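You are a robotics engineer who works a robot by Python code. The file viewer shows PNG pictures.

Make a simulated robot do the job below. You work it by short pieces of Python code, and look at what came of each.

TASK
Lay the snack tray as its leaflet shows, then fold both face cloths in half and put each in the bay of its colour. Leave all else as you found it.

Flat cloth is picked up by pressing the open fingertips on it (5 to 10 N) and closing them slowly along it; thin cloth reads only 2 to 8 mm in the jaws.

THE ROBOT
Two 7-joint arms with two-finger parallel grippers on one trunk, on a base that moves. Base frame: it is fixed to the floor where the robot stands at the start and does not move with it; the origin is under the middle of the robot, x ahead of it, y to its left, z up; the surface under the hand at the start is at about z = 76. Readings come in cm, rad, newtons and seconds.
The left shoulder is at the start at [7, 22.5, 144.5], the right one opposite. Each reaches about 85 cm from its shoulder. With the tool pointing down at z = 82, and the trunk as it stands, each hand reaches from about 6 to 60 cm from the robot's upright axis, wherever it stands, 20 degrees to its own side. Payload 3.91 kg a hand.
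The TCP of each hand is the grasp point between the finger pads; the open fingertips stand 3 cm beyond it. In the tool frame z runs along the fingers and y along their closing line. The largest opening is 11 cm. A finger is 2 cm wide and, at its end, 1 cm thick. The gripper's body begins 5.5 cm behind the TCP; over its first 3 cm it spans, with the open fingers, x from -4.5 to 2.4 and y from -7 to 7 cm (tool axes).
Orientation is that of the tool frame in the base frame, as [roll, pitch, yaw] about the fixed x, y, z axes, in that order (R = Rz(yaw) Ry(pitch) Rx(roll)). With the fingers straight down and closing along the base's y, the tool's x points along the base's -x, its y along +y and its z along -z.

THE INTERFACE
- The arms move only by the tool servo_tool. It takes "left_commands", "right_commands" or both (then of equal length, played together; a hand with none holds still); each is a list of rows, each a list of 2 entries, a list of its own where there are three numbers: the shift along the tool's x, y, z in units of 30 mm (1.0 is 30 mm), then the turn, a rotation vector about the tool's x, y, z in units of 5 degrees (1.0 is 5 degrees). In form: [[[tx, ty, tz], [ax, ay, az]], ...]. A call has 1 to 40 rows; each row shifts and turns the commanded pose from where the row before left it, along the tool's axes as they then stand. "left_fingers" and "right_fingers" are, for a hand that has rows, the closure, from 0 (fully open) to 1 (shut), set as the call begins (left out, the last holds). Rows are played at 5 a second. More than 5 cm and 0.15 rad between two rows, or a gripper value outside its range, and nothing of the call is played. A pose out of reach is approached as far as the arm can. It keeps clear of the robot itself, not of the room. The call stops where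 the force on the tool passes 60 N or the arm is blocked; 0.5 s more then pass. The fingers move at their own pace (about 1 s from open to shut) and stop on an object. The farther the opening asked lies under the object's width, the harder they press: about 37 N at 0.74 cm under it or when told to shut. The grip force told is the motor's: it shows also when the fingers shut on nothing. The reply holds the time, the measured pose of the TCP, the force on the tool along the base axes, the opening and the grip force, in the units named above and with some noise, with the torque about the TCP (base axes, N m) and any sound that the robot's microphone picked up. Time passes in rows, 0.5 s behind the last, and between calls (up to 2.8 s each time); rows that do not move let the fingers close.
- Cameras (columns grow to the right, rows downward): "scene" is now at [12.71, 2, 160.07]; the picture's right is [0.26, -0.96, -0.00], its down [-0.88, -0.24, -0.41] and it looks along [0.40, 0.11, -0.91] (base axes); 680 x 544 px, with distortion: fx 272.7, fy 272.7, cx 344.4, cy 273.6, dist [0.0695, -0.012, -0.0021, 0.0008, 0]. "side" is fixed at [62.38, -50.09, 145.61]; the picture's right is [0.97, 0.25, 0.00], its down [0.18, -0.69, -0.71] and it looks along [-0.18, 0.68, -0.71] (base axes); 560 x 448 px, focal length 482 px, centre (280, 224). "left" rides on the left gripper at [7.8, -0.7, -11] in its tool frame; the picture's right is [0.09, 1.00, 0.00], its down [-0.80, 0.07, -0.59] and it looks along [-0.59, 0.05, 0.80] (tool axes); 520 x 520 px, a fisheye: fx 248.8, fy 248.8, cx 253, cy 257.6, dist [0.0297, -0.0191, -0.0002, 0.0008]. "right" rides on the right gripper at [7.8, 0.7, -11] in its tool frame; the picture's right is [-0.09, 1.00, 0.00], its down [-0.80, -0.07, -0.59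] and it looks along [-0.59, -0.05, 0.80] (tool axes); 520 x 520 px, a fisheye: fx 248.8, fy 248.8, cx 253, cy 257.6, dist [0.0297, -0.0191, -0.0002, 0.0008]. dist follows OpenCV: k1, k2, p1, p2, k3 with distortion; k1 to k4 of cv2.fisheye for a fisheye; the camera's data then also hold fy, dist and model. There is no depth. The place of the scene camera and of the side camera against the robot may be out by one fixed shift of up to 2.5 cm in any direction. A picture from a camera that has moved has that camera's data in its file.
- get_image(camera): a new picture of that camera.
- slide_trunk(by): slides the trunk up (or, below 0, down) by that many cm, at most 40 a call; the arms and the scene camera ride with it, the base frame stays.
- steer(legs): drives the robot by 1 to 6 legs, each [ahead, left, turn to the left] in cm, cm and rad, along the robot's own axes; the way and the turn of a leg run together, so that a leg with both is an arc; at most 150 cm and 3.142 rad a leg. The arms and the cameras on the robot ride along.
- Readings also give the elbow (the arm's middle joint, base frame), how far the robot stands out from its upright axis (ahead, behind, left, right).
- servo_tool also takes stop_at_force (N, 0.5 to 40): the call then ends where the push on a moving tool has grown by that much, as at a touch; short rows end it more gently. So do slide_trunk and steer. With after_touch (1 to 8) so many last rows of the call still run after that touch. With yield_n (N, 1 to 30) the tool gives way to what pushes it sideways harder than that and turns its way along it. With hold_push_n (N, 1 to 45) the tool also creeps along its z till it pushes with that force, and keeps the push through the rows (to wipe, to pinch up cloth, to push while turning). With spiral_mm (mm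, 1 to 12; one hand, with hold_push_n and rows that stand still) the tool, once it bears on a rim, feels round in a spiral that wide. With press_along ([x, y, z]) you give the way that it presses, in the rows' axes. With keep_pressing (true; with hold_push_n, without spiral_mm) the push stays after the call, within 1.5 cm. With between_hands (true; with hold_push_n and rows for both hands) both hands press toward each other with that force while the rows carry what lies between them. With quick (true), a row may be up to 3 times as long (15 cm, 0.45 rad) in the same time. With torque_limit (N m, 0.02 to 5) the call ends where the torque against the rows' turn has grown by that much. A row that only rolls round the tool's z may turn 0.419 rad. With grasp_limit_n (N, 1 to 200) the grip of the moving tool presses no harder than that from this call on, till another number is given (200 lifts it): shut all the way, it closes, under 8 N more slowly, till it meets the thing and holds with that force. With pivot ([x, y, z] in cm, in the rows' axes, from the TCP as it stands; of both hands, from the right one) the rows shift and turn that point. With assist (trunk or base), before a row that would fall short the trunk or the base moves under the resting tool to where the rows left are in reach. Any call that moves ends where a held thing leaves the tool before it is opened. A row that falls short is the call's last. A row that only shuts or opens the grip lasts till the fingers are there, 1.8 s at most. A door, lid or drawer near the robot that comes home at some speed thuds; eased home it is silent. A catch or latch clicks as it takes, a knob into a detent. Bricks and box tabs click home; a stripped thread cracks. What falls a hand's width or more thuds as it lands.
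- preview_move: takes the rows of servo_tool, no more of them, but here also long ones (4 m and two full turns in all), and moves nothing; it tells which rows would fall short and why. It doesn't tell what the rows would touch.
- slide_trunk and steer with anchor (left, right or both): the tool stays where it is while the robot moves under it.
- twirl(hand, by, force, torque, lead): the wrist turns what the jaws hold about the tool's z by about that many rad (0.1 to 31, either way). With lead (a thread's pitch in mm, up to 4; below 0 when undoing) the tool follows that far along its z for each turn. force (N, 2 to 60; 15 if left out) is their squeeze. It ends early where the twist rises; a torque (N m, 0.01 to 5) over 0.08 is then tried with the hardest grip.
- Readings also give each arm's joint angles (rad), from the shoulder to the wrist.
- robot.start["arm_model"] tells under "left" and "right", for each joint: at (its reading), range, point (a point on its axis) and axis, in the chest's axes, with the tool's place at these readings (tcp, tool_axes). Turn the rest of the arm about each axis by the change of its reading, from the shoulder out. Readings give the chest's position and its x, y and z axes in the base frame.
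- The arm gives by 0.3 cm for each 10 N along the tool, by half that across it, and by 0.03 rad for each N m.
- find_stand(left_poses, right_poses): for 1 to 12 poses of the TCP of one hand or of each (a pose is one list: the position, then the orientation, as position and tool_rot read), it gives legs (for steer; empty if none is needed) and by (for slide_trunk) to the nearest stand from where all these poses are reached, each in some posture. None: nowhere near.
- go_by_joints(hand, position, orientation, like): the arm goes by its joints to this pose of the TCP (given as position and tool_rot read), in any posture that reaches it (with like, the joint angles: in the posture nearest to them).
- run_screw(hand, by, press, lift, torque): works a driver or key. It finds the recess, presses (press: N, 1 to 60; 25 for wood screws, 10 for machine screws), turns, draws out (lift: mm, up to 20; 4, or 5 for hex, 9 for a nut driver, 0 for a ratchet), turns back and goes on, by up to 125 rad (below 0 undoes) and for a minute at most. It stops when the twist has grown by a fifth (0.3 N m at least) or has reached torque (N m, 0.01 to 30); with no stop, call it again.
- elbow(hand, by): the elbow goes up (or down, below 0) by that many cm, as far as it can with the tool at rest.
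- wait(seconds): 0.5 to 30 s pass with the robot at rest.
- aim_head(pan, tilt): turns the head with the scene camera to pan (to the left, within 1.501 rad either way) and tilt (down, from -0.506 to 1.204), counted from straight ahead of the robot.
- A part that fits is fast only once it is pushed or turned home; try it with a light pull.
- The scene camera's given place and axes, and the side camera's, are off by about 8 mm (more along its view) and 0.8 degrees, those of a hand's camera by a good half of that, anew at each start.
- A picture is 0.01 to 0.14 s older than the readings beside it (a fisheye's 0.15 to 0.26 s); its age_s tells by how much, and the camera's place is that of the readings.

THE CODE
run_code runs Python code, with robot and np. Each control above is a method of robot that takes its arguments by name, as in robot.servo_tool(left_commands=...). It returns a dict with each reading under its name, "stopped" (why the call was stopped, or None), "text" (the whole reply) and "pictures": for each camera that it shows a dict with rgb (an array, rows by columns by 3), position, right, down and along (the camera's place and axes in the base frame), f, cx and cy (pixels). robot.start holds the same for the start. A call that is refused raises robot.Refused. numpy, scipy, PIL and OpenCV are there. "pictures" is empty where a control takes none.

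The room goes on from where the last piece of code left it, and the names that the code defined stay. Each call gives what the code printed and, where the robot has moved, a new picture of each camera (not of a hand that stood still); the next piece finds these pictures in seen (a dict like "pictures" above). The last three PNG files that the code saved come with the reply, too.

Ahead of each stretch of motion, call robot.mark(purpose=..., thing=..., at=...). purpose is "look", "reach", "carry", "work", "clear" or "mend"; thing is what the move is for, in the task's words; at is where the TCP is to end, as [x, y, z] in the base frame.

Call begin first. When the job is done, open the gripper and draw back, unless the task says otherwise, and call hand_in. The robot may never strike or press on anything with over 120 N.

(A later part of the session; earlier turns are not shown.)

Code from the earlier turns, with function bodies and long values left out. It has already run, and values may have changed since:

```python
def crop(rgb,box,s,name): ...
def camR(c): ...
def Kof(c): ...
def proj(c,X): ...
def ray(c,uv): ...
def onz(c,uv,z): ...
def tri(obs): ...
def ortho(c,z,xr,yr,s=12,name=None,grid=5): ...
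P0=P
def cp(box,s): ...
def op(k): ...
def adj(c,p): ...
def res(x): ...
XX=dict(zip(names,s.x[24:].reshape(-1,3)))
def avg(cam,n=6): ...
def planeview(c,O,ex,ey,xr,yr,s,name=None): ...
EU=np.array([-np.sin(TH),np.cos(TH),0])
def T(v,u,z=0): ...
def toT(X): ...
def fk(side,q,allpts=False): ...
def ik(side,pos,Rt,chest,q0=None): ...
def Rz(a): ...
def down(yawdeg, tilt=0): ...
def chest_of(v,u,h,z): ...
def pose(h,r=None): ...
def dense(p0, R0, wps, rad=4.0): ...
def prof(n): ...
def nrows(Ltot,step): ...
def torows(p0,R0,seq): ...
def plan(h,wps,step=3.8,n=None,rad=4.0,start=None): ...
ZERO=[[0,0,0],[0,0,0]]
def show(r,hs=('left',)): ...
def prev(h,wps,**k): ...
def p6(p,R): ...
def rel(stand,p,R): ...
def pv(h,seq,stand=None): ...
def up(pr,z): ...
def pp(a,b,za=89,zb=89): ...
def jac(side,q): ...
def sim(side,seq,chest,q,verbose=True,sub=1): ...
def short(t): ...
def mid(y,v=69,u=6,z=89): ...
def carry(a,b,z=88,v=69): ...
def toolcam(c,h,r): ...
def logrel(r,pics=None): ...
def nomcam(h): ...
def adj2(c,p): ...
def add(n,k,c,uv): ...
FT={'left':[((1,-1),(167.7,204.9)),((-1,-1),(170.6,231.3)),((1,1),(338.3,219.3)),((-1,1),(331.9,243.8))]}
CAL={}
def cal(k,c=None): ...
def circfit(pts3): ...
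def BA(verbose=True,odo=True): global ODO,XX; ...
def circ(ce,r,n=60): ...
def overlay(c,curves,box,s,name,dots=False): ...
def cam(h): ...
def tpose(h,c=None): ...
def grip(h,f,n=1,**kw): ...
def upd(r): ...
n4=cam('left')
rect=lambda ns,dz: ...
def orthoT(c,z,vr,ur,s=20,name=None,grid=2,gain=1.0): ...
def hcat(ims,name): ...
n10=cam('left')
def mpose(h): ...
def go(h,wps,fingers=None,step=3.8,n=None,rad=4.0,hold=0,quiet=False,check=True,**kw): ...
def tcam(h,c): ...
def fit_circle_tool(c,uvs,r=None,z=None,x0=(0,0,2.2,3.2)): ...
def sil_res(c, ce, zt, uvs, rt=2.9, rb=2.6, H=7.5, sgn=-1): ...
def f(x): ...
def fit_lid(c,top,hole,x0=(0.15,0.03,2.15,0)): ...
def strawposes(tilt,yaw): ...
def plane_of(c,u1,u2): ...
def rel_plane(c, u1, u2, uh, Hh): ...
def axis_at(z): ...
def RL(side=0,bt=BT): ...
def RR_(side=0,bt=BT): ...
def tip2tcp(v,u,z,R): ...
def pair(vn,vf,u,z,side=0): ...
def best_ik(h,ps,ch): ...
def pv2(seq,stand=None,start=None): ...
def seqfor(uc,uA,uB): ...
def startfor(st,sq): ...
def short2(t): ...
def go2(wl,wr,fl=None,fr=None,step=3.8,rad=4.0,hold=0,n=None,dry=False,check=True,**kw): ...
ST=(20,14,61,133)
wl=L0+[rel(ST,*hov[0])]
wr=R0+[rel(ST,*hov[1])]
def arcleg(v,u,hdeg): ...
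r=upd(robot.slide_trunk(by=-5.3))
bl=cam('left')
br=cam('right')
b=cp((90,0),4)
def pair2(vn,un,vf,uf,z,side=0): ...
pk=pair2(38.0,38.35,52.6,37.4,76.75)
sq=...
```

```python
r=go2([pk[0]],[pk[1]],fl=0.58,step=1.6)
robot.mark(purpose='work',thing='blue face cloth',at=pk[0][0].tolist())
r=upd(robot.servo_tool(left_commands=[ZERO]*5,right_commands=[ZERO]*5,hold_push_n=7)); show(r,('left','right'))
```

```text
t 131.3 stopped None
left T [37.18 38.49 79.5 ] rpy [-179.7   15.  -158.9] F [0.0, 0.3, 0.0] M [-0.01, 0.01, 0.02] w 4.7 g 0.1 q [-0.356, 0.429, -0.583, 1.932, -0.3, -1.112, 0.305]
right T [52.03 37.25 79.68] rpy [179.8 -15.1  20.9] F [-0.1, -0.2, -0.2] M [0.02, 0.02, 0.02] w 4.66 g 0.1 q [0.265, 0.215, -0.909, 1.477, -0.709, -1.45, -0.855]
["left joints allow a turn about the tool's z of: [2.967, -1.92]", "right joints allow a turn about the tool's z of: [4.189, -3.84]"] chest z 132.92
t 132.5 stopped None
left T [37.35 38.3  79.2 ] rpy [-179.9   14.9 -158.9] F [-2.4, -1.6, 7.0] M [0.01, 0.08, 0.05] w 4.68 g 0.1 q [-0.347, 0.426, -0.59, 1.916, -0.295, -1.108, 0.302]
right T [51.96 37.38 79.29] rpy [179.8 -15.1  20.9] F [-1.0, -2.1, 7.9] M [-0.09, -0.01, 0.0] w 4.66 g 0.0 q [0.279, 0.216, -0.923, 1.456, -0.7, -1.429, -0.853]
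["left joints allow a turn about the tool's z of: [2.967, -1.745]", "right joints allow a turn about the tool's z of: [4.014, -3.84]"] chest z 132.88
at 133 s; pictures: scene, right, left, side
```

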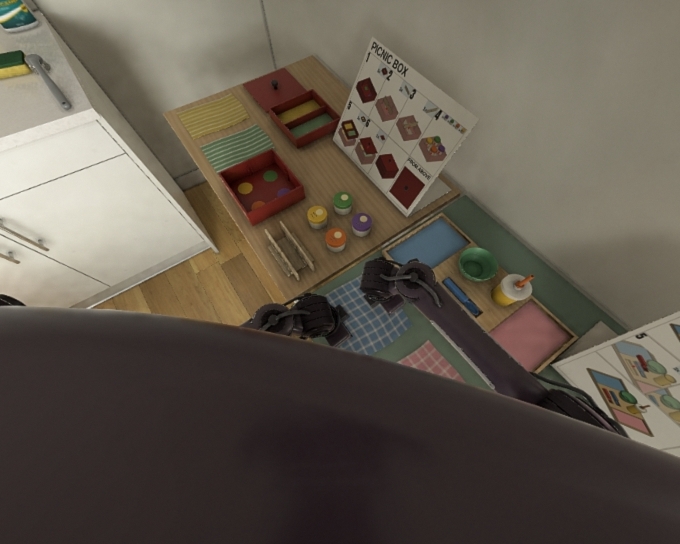

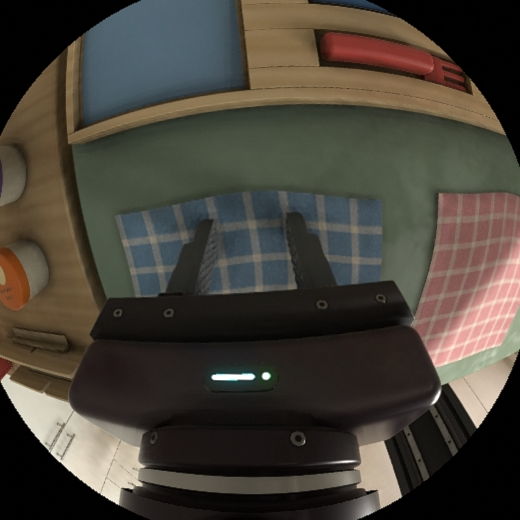

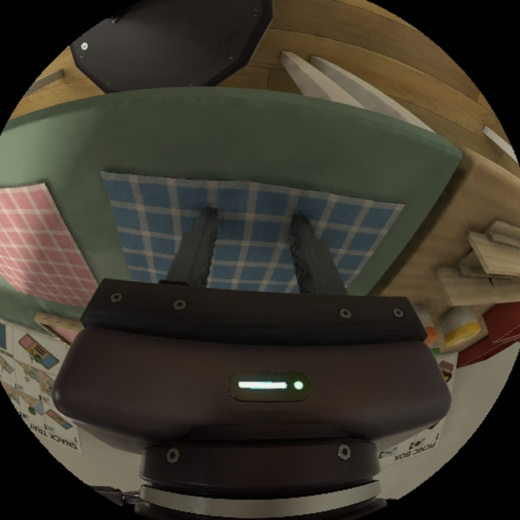

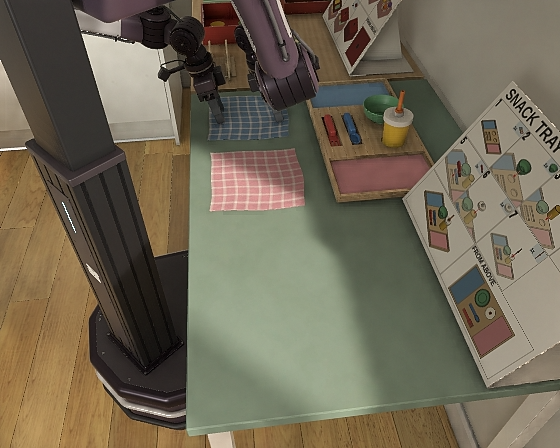

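```python
r=upd(robot.servo_tool(left_commands=[ZERO]*10,right_commands=[ZERO]*10,left_fingers=1.0,right_fingers=1.0,hold_push_n=6,grasp_limit_n=7.5)); show(r,('left','right'))
hcat([crop(cam(h)['rgb'],(90,140,430,310),2.1,'t.png') for h in('left','right')],'a.png')
crop(cam('side')['rgb'],(190,70,320,160),9,'b.png')
```

```text
t 138.8 stopped None
left T [37.37 38.37 79.27] rpy [ 179.9   15.2 -158.9] F [-2.2, -1.1, 8.3] M [-0.05, 0.05, -0.04] w 0.25 g 8.8 q [-0.342, 0.429, -0.6, 1.915, -0.283, -1.107, 0.3]
right T [52.17 37.53 79.2 ] rpy [179.9 -15.   21.1] F [-0.1, -0.8, 5.4] M [0.02, 0.04, 0.02] w 0.24 g 8.6 q [0.279, 0.218, -0.922, 1.457, -0.702, -1.429, -0.853]
["left joints allow a turn about the tool's z of: [2.967, -1.745]", "right joints allow a turn about the tool's z of: [4.014, -3.84]"] chest z 133.01
at 139 s; pictures: scene, right, left, side, t.png, a.png, b.png
```

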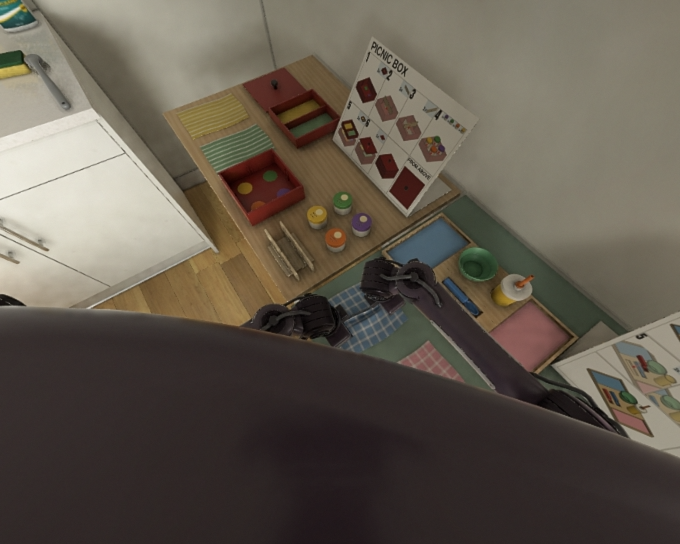

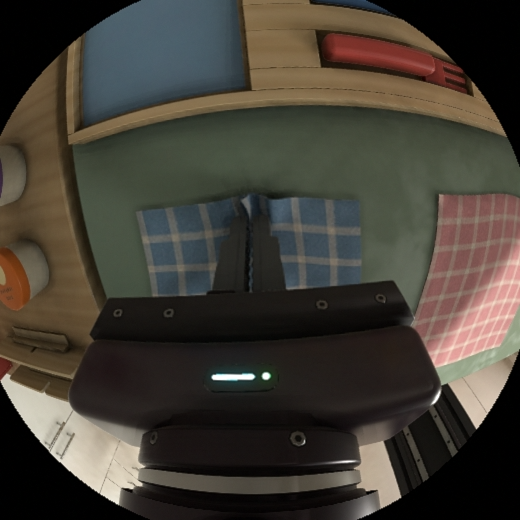

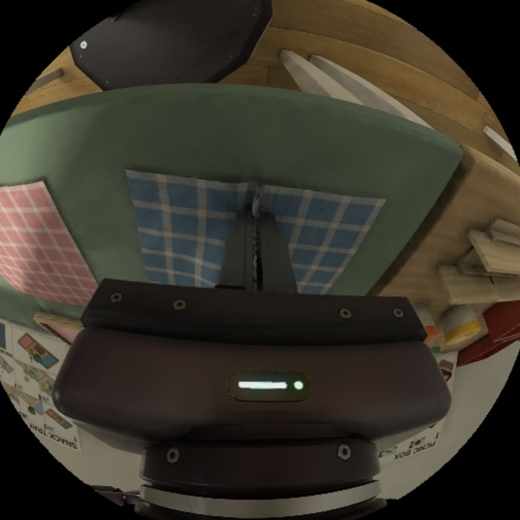

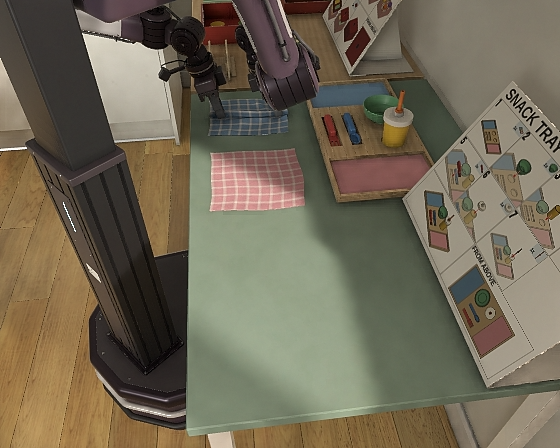

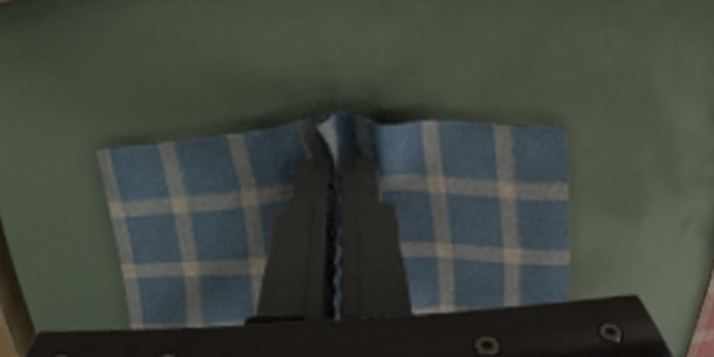

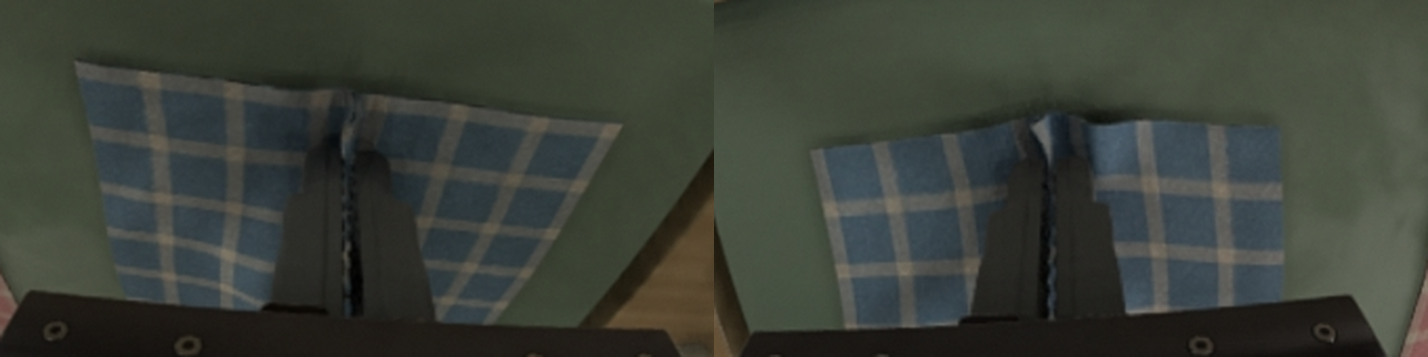

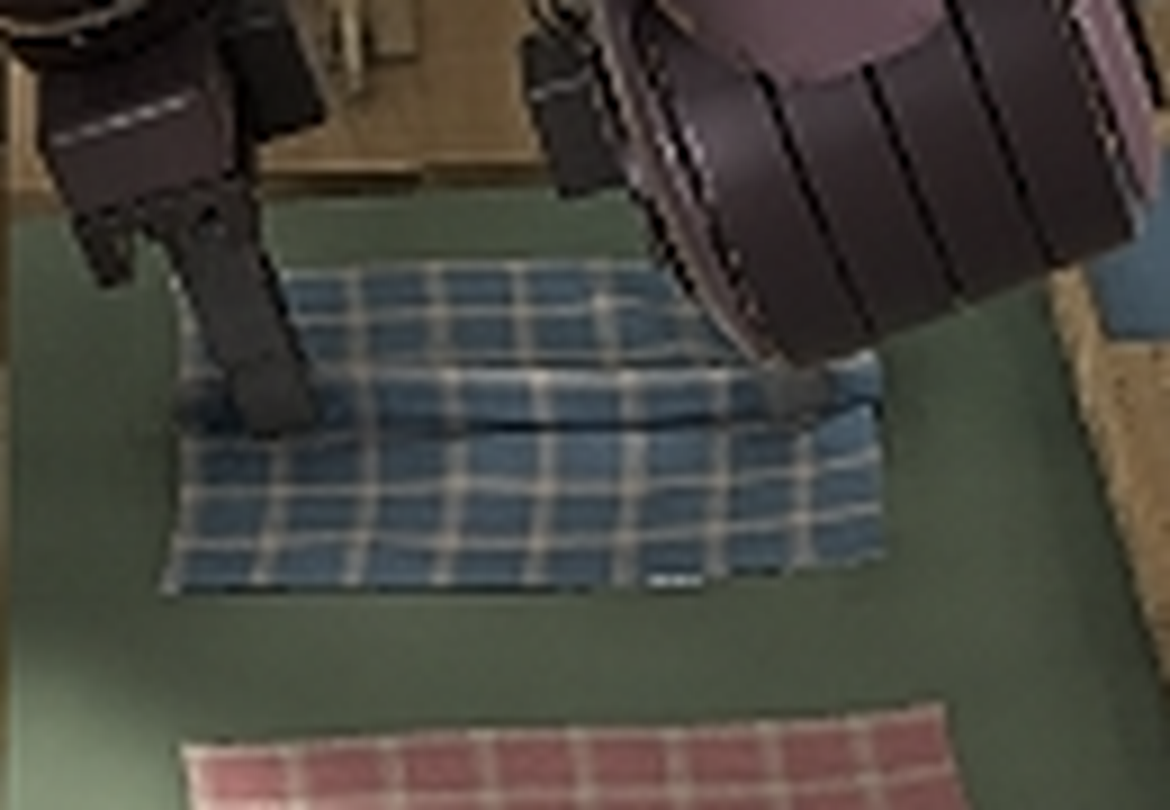

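```python
robot.mark(purpose='work',thing='blue face cloth',at=pair2(38,38,52.7,38,87)[0][0].tolist())
lf=pair2(38.1,38.1,52.8,38.1,87)
r=go2([lf[0]],[lf[1]],step=1.6,hold=2,grasp_limit_n=15)
def views(box=(190,40,320,160),s=9,hb=(130,110,390,310)):
    hcat([crop((np.clip(cam(h)['rgb']*1.4,0,255)).astype(np.uint8),hb,2.7,'a.png') for h in('left','right')],'a.png')
    crop(cam('side')['rgb'],box,s,'b.png')
views()
```

```text
t 141.1 stopped None
left T [37.34 38.06 89.63] rpy [ 180.    15.1 -158.9] F [-0.3, -0.4, -0.5] M [0.0, -0.02, -0.02] w 0.24 g 14.5 q [-0.496, 0.25, -0.386, 2.227, -0.501, -1.398, 0.265]
right T [51.95 38.03 89.85] rpy [179.9 -15.   21.1] F [-0.5, 0.7, -0.2] M [-0.01, -0.03, -0.03] w 0.24 g 13.9 q [0.101, 0.038, -0.597, 1.728, -0.84, -1.791, -1.025]
["left joints allow a turn about the tool's z of: [2.967, -2.793]", "right joints allow a turn about the tool's z of: [0.698, -1.396]"] chest z 132.94
at 142 s; pictures: scene, right, left, side, a.png, b.png
```

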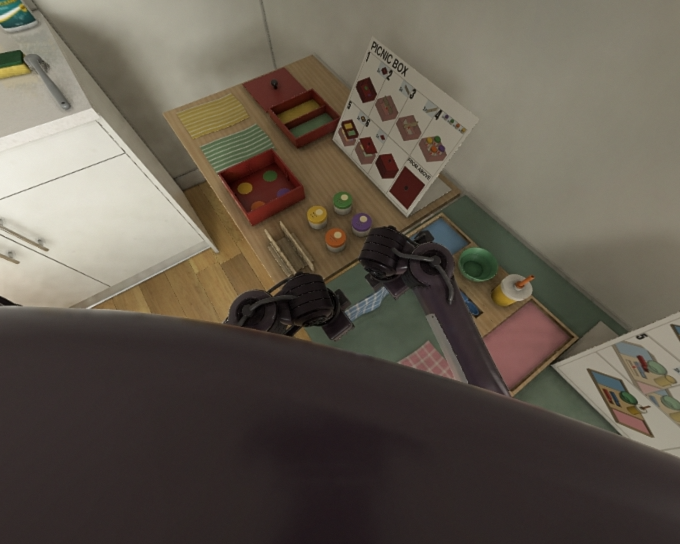

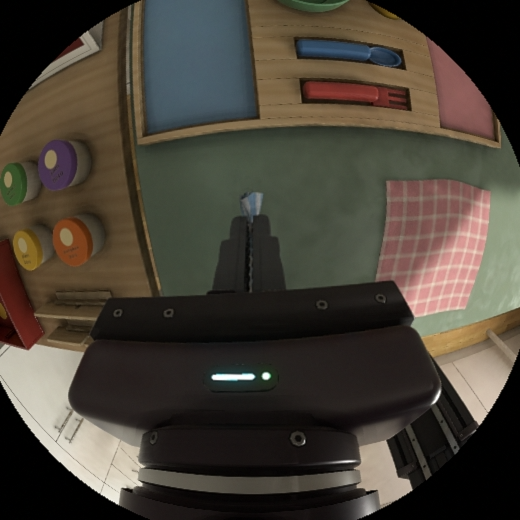

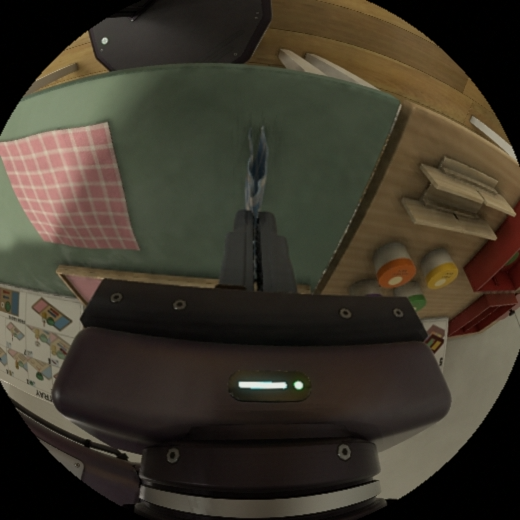

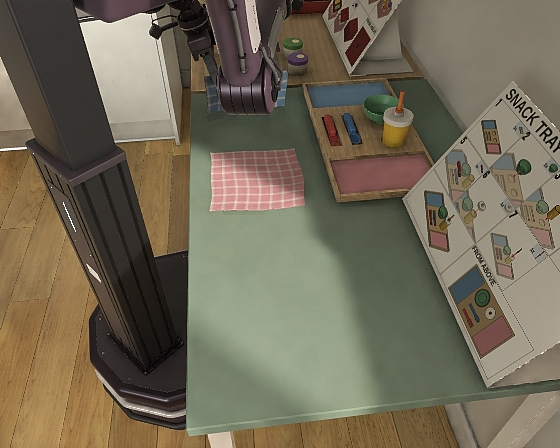

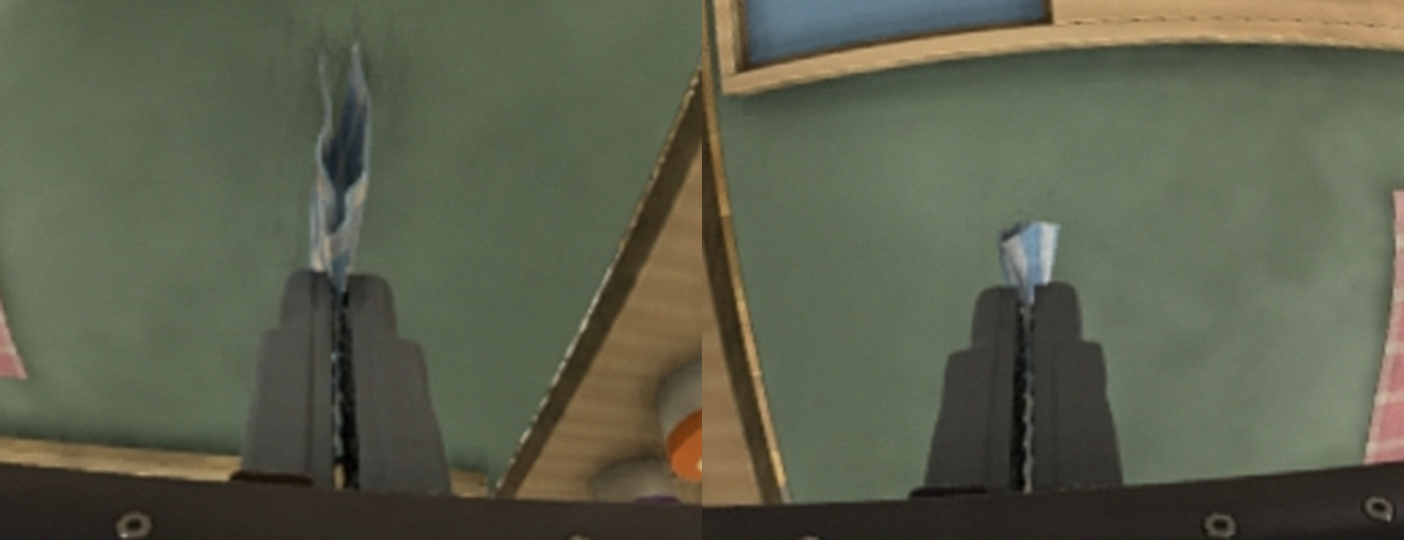

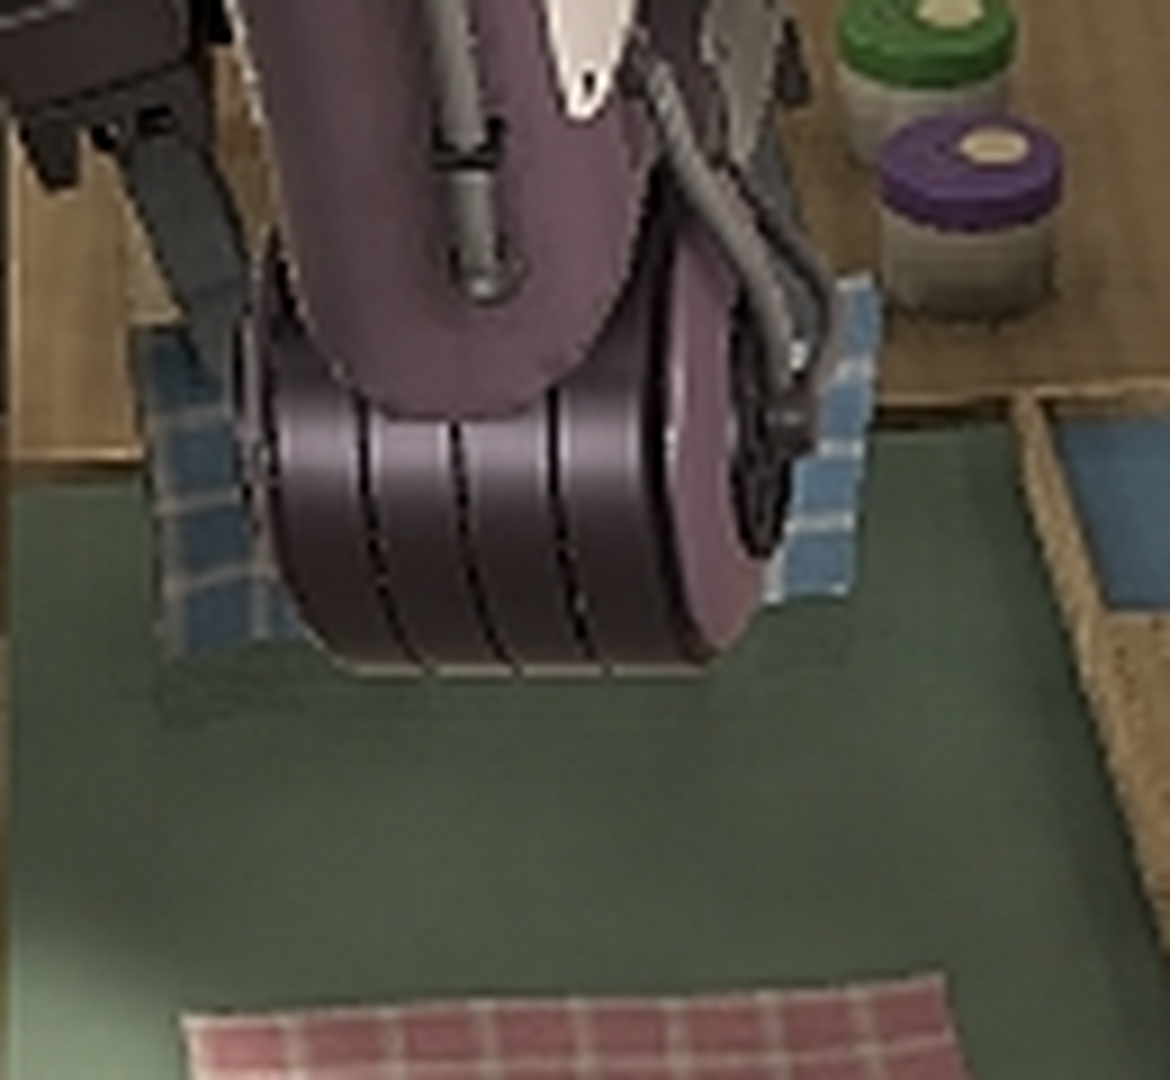

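```python
def onu(c,uv,u):
    v=ray(c,uv); o=np.array(c['position']); return toT(o+v*(u-o@EU)/(v@EU))
cs=cal('side',cam('side')); b=cp((190,40),9)
for nm,xy in dict(nearTop=(130,328),nearBot=(165,660),farTop=(878,272),farBot=(850,593)).items(): print(nm,onu(cs,b(*xy),38.0))
a=cp((130,110),2.7); print(toT(tri([(cs,b(165,660)),(cal('left',cam('left')),a(322,48))])[0]))
for h in('left','right'): p,R=mpose(h); print(h,'tip',toT(p+3*R[:,2]))
# bay floor: edge of the blue floor seen from the hand camera at the spoon slot
c=cal('left',n10); a=cp((110,50),7); print([toT(onz(c,a(262,100),z)) for z in(76.0,76.2,76.4,76.6)])
c=cal('left',n4); a=cp((260,0),4.5); print([toT(onz(c,a(1090,720),z)) for z in(76.0,76.2,76.4,76.6)], toT(onz(c,a(1115,720),77.6)))
print({n:toT(XX[n]).round(1) for n in XX if 'bay' in n})
```

```text
nearTop [35.21 38.   87.11]
nearBot [35.11 38.   77.02]
farTop [55.16 38.   87.53]
farBot [54.5  38.   77.81]
[35.26 37.19 77.59]
left tip [38.12 38.07 86.72]
right tip [52.72 38.03 86.91]
[array([61.46, 37.54, 76.  ]), array([61.54, 37.52, 76.2 ]), array([61.62, 37.49, 76.4 ]), array([61.71, 37.47, 76.6 ])]
[array([67.07, 48.74, 76.  ]), array([67.07, 48.45, 76.2 ]), array([67.07, 48.17, 76.4 ]), array([67.07, 47.89, 76.6 ])] [66.74 47.67 77.6 ]
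{'pbayNR': array([61.8,  3.3, 77.6]), 'pbayNL': array([61.7, 15.6, 77.5]), 'bbayFR': array([84.1, 37.1, 77.2]), 'bbayFL': array([83.7, 48.8, 77.6]), 'pbayFL': array([83.7, 15.5, 77.8]), 'bbayNR': array([61.6, 36.7, 77.4])}
at 142 s; pictures: none, as the robot has not moved
```

```python
def P2_(dv,u,z,side=0): return pair2(38.1+dv,u,52.75+dv,u,z,side)
W=[P2_(5,39.5,88.9),P2_(25.5,47.6,88.9),P2_(27.65,47.9,88.3),P2_(27.65,47.9,87.0)]
lay=[P2_(27.65,47.0,85.4,1),P2_(27.65,44,82.2,7),P2_(27.65,40.6,79.3,13),P2_(27.65,38.6,78.3,15)]
print(pv2(W+lay+[P2_(27.65,38,84,10)]))
robot.mark(purpose='carry',thing='blue face cloth',at=lay[-1][0][0].tolist())
r=go2([w[0] for w in W],[w[1] for w in W],step=2.2,rad=2,hold=3)
views((270,20,410,140),9)
```

```text
every row is in reach
t 147.6 stopped None
left T [65.08 47.87 89.72] rpy [-179.8   14.8 -159. ] F [1.3, 1.3, -0.8] M [-0.01, -0.03, 0.01] w 0.24 g 13.6 q [0.482, -0.124, -0.38, 1.171, -0.75, -1.353, 0.457]
right T [79.68 47.81 89.83] rpy [-179.7  -15.1   20.9] F [-0.2, 0.7, 0.0] M [0.0, 0.02, -0.03] w 0.24 g 14.8 q [0.881, 0.026, -0.518, 0.667, -0.642, -1.269, -1.449]
["left joints allow a turn about the tool's z of: [2.967, -0.524]", "right joints allow a turn about the tool's z of: [2.618, -2.094]"] chest z 132.98
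at 148 s; pictures: scene, right, left, side, a.png, b.png
```

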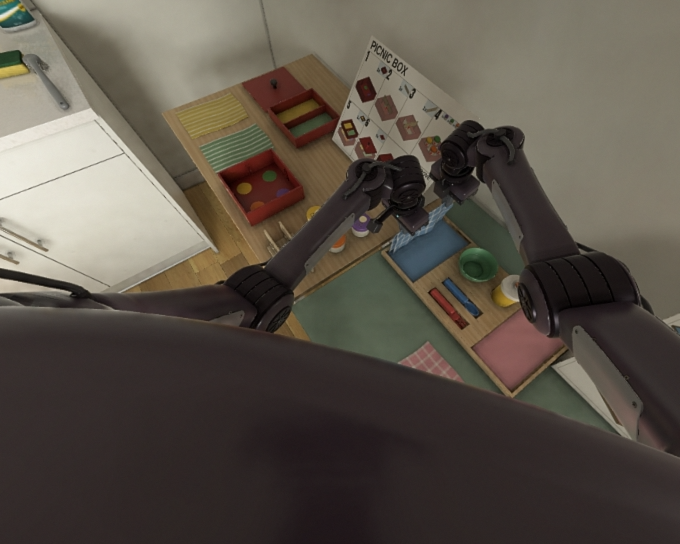

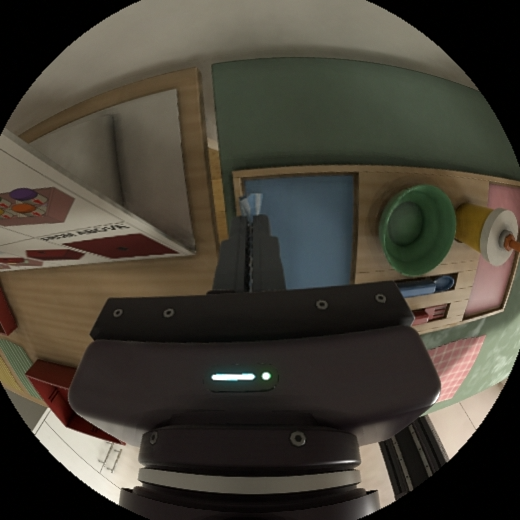

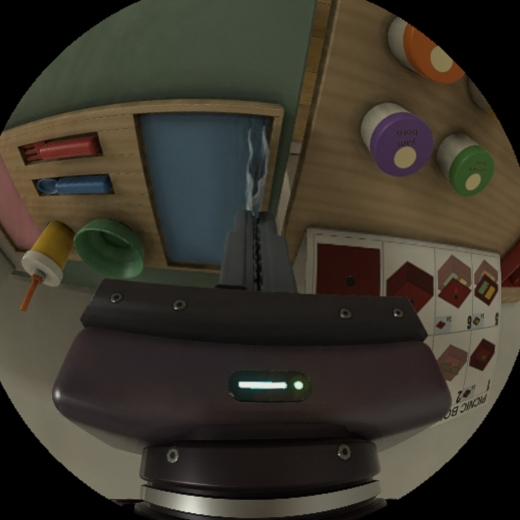

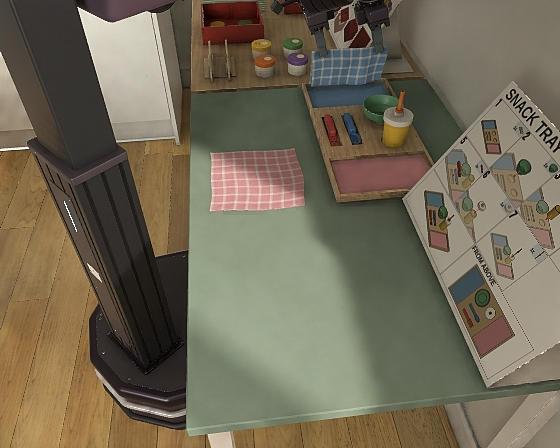

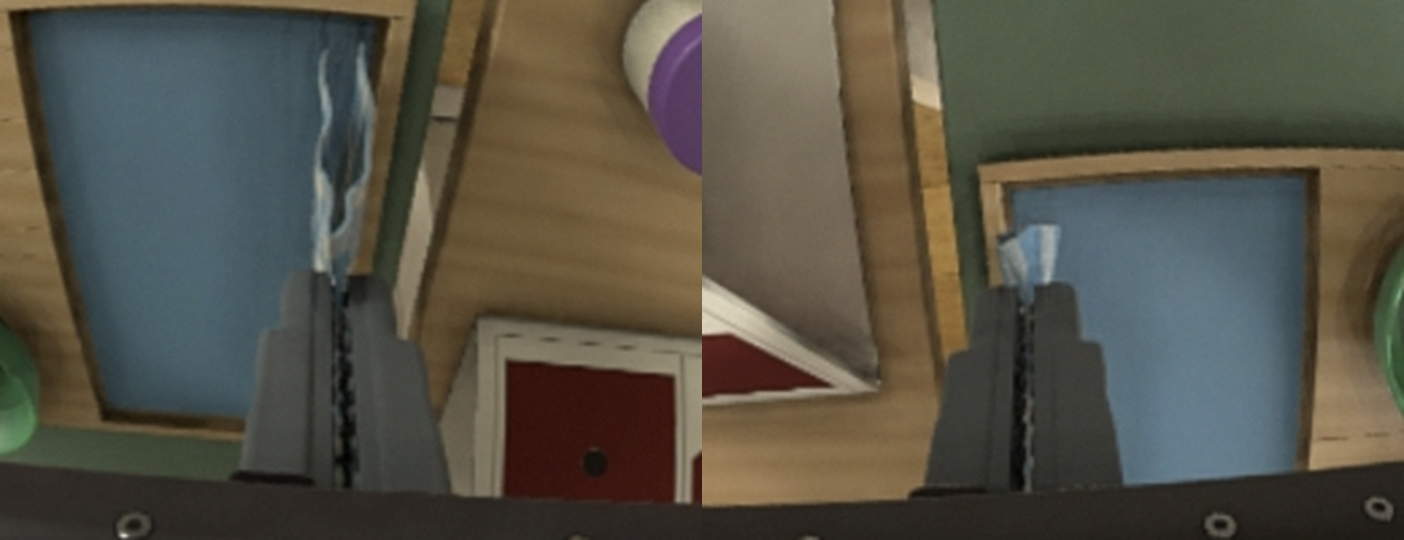

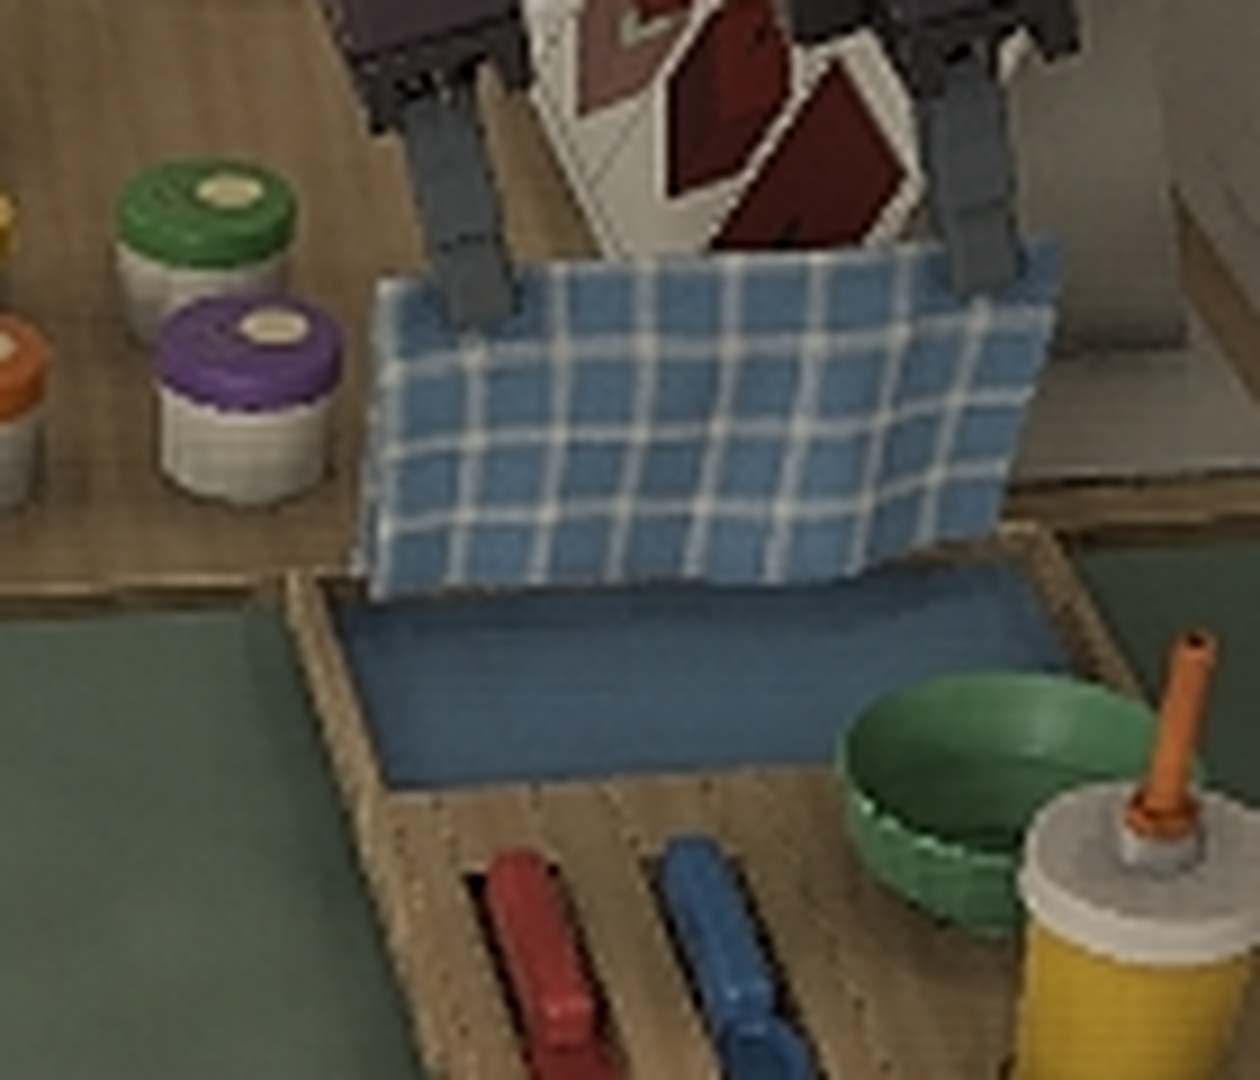

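```python
dv=27.5
lay=[P2_(dv,46.8,85.5,1),P2_(dv,43.8,82.3,7),P2_(dv,40.5,79.4,13),P2_(dv,38.6,78.35,15)]
r=go2([w[0] for w in lay],[w[1] for w in lay],step=1.0,rad=1.5,hold=2)
views((290,50,410,140),10,(100,60,420,310))
```

```text
t 151.9 stopped None
left T [64.67 37.79 81.24] rpy [ 164.6   14.3 -163.3] F [-0.3, 0.8, -0.6] M [0.0, -0.01, -0.02] w 0.24 g 14.8 q [0.538, -0.087, -1.087, 1.042, -0.278, -1.204, 0.599]
right T [79.48 37.86 81.19] rpy [-164.6  -14.3   17.1] F [-0.3, 0.0, 0.2] M [-0.02, -0.01, 0.02] w 0.24 g 14.5 q [0.482, 0.342, -0.51, 1.089, -0.635, -0.906, -1.37]
["left joints allow a turn about the tool's z of: [2.967, -0.698]", "right joints allow a turn about the tool's z of: [2.269, -3.142]"] chest z 133.0
at 152 s; pictures: scene, right, left, side, a.png, b.png
```

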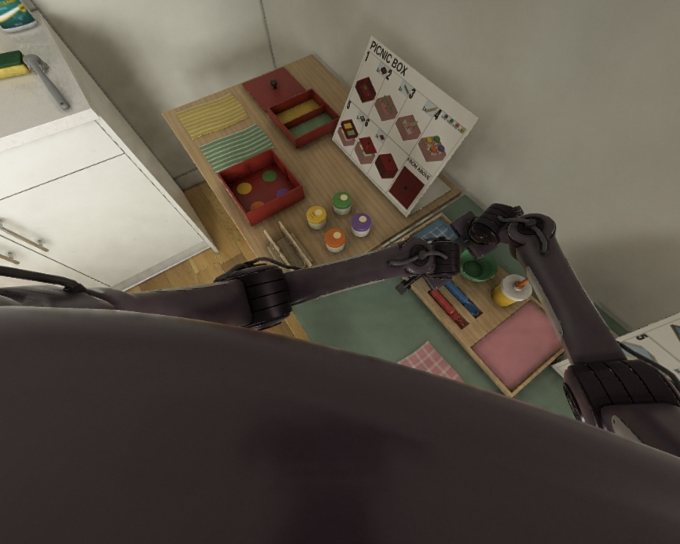

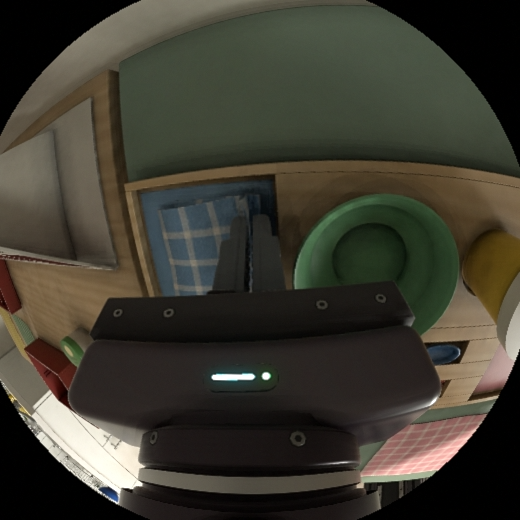

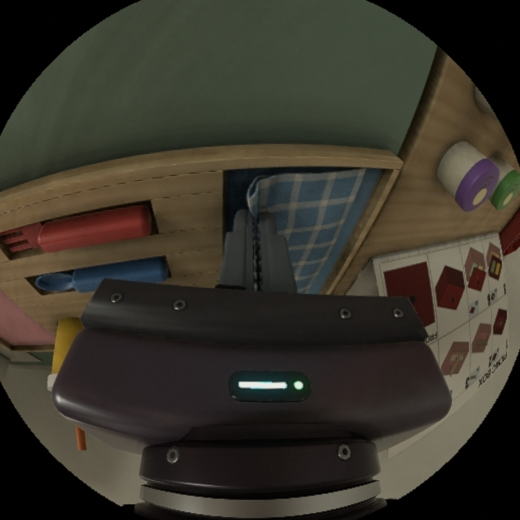

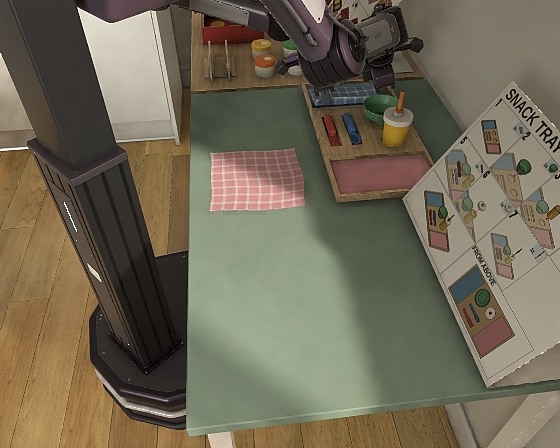

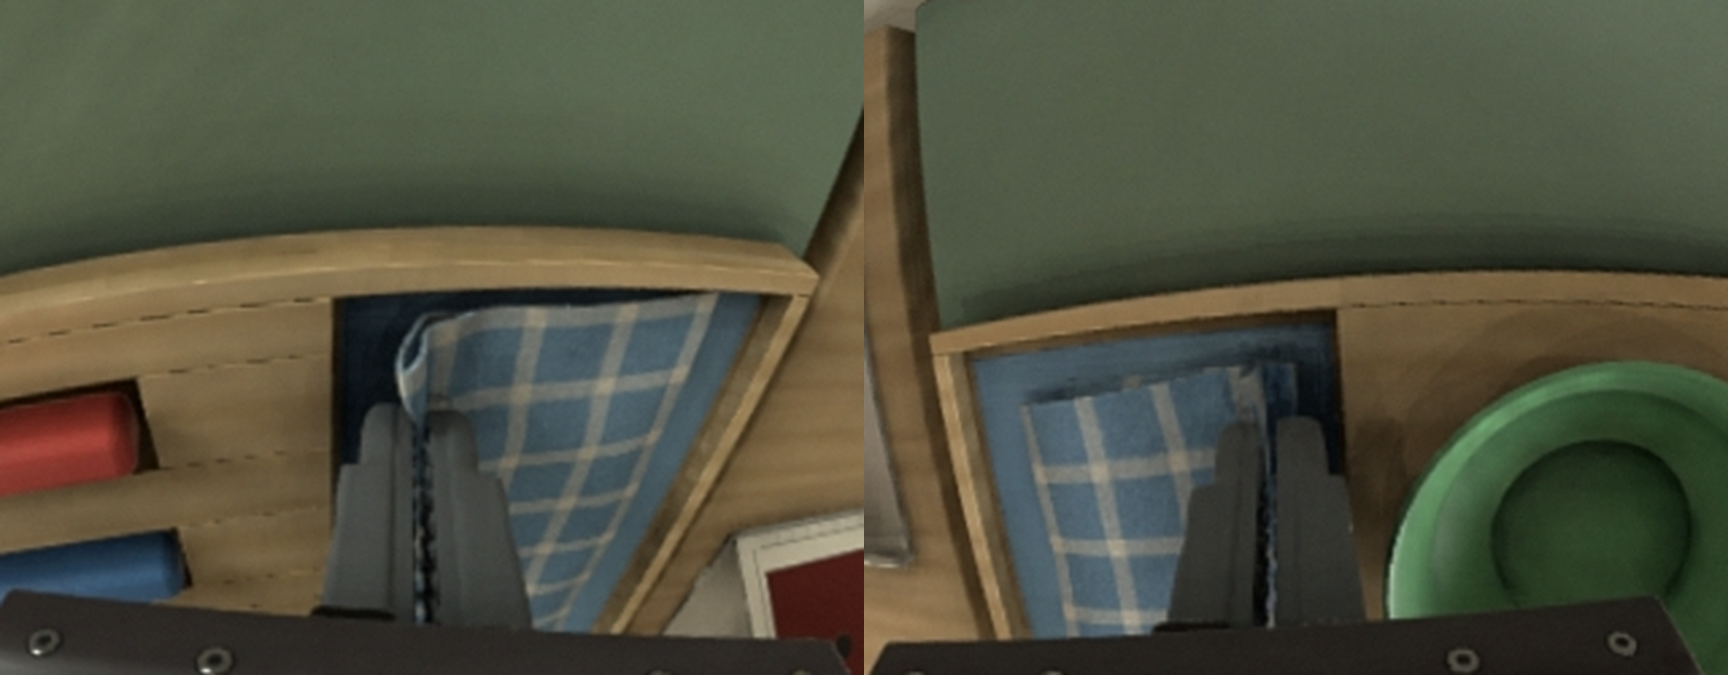

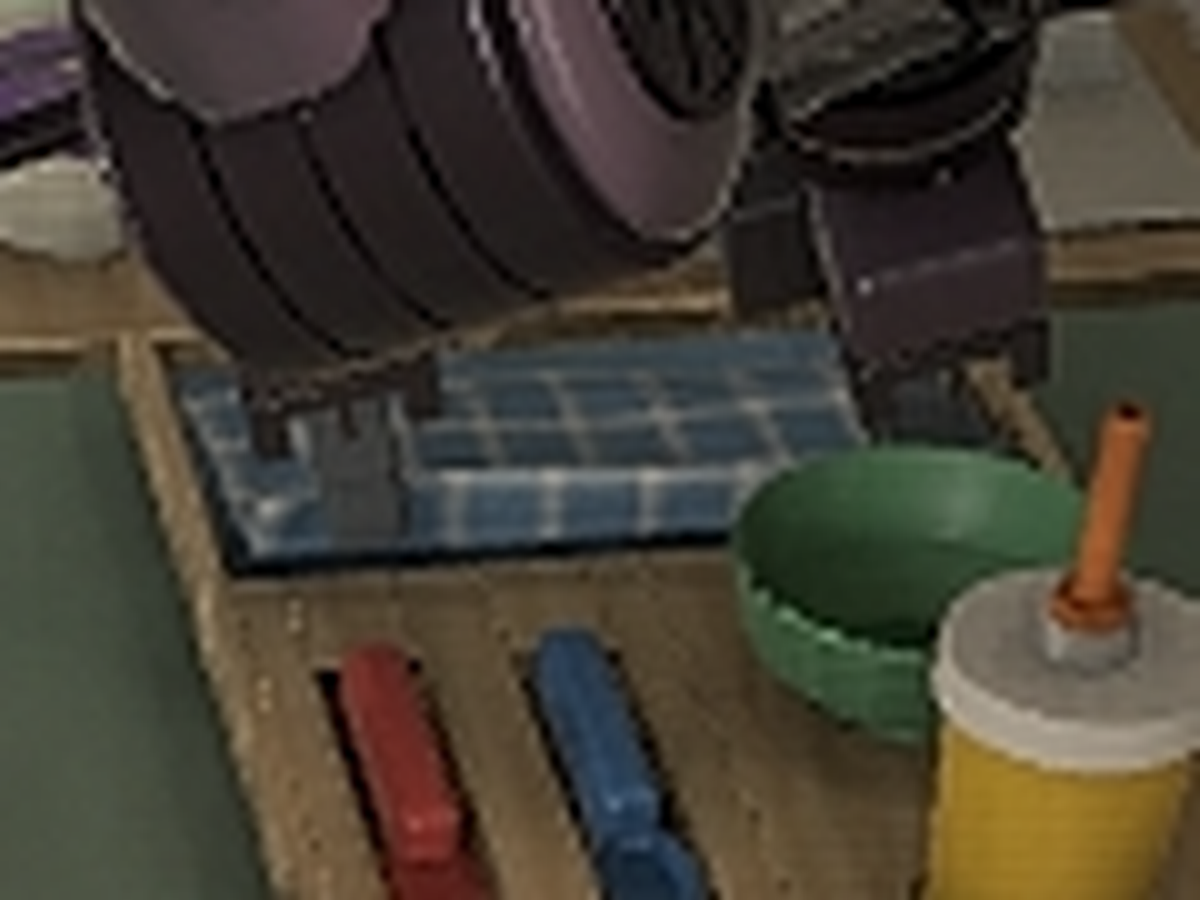

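```python
robot.mark(purpose='clear',thing='blue face cloth',at=P2_(dv,38,84)[0][0].tolist())
r=upd(robot.servo_tool(left_commands=[ZERO]*3,right_commands=[ZERO]*3,left_fingers=0.8,right_fingers=0.8)); show(r,('left','right'))
views((290,50,410,140),10,(140,120,420,310))
```

```text
t 153.1 stopped None
left T [64.75 37.98 81.27] rpy [ 164.4   14.2 -163.2] F [-1.2, 3.1, 1.9] M [0.09, -0.01, 0.03] w 2.15 g 0.0 q [0.538, -0.087, -1.087, 1.042, -0.276, -1.208, 0.599]
right T [79.32 38.05 81.18] rpy [-164.3  -14.3   17.2] F [0.5, 2.7, 0.0] M [0.04, 0.01, 0.01] w 2.17 g 0.1 q [0.482, 0.342, -0.508, 1.089, -0.635, -0.902, -1.372]
["left joints allow a turn about the tool's z of: [2.967, -0.698]", "right joints allow a turn about the tool's z of: [2.269, -3.142]"] chest z 132.9
at 153 s; pictures: scene, right, left, side, a.png, b.png
```

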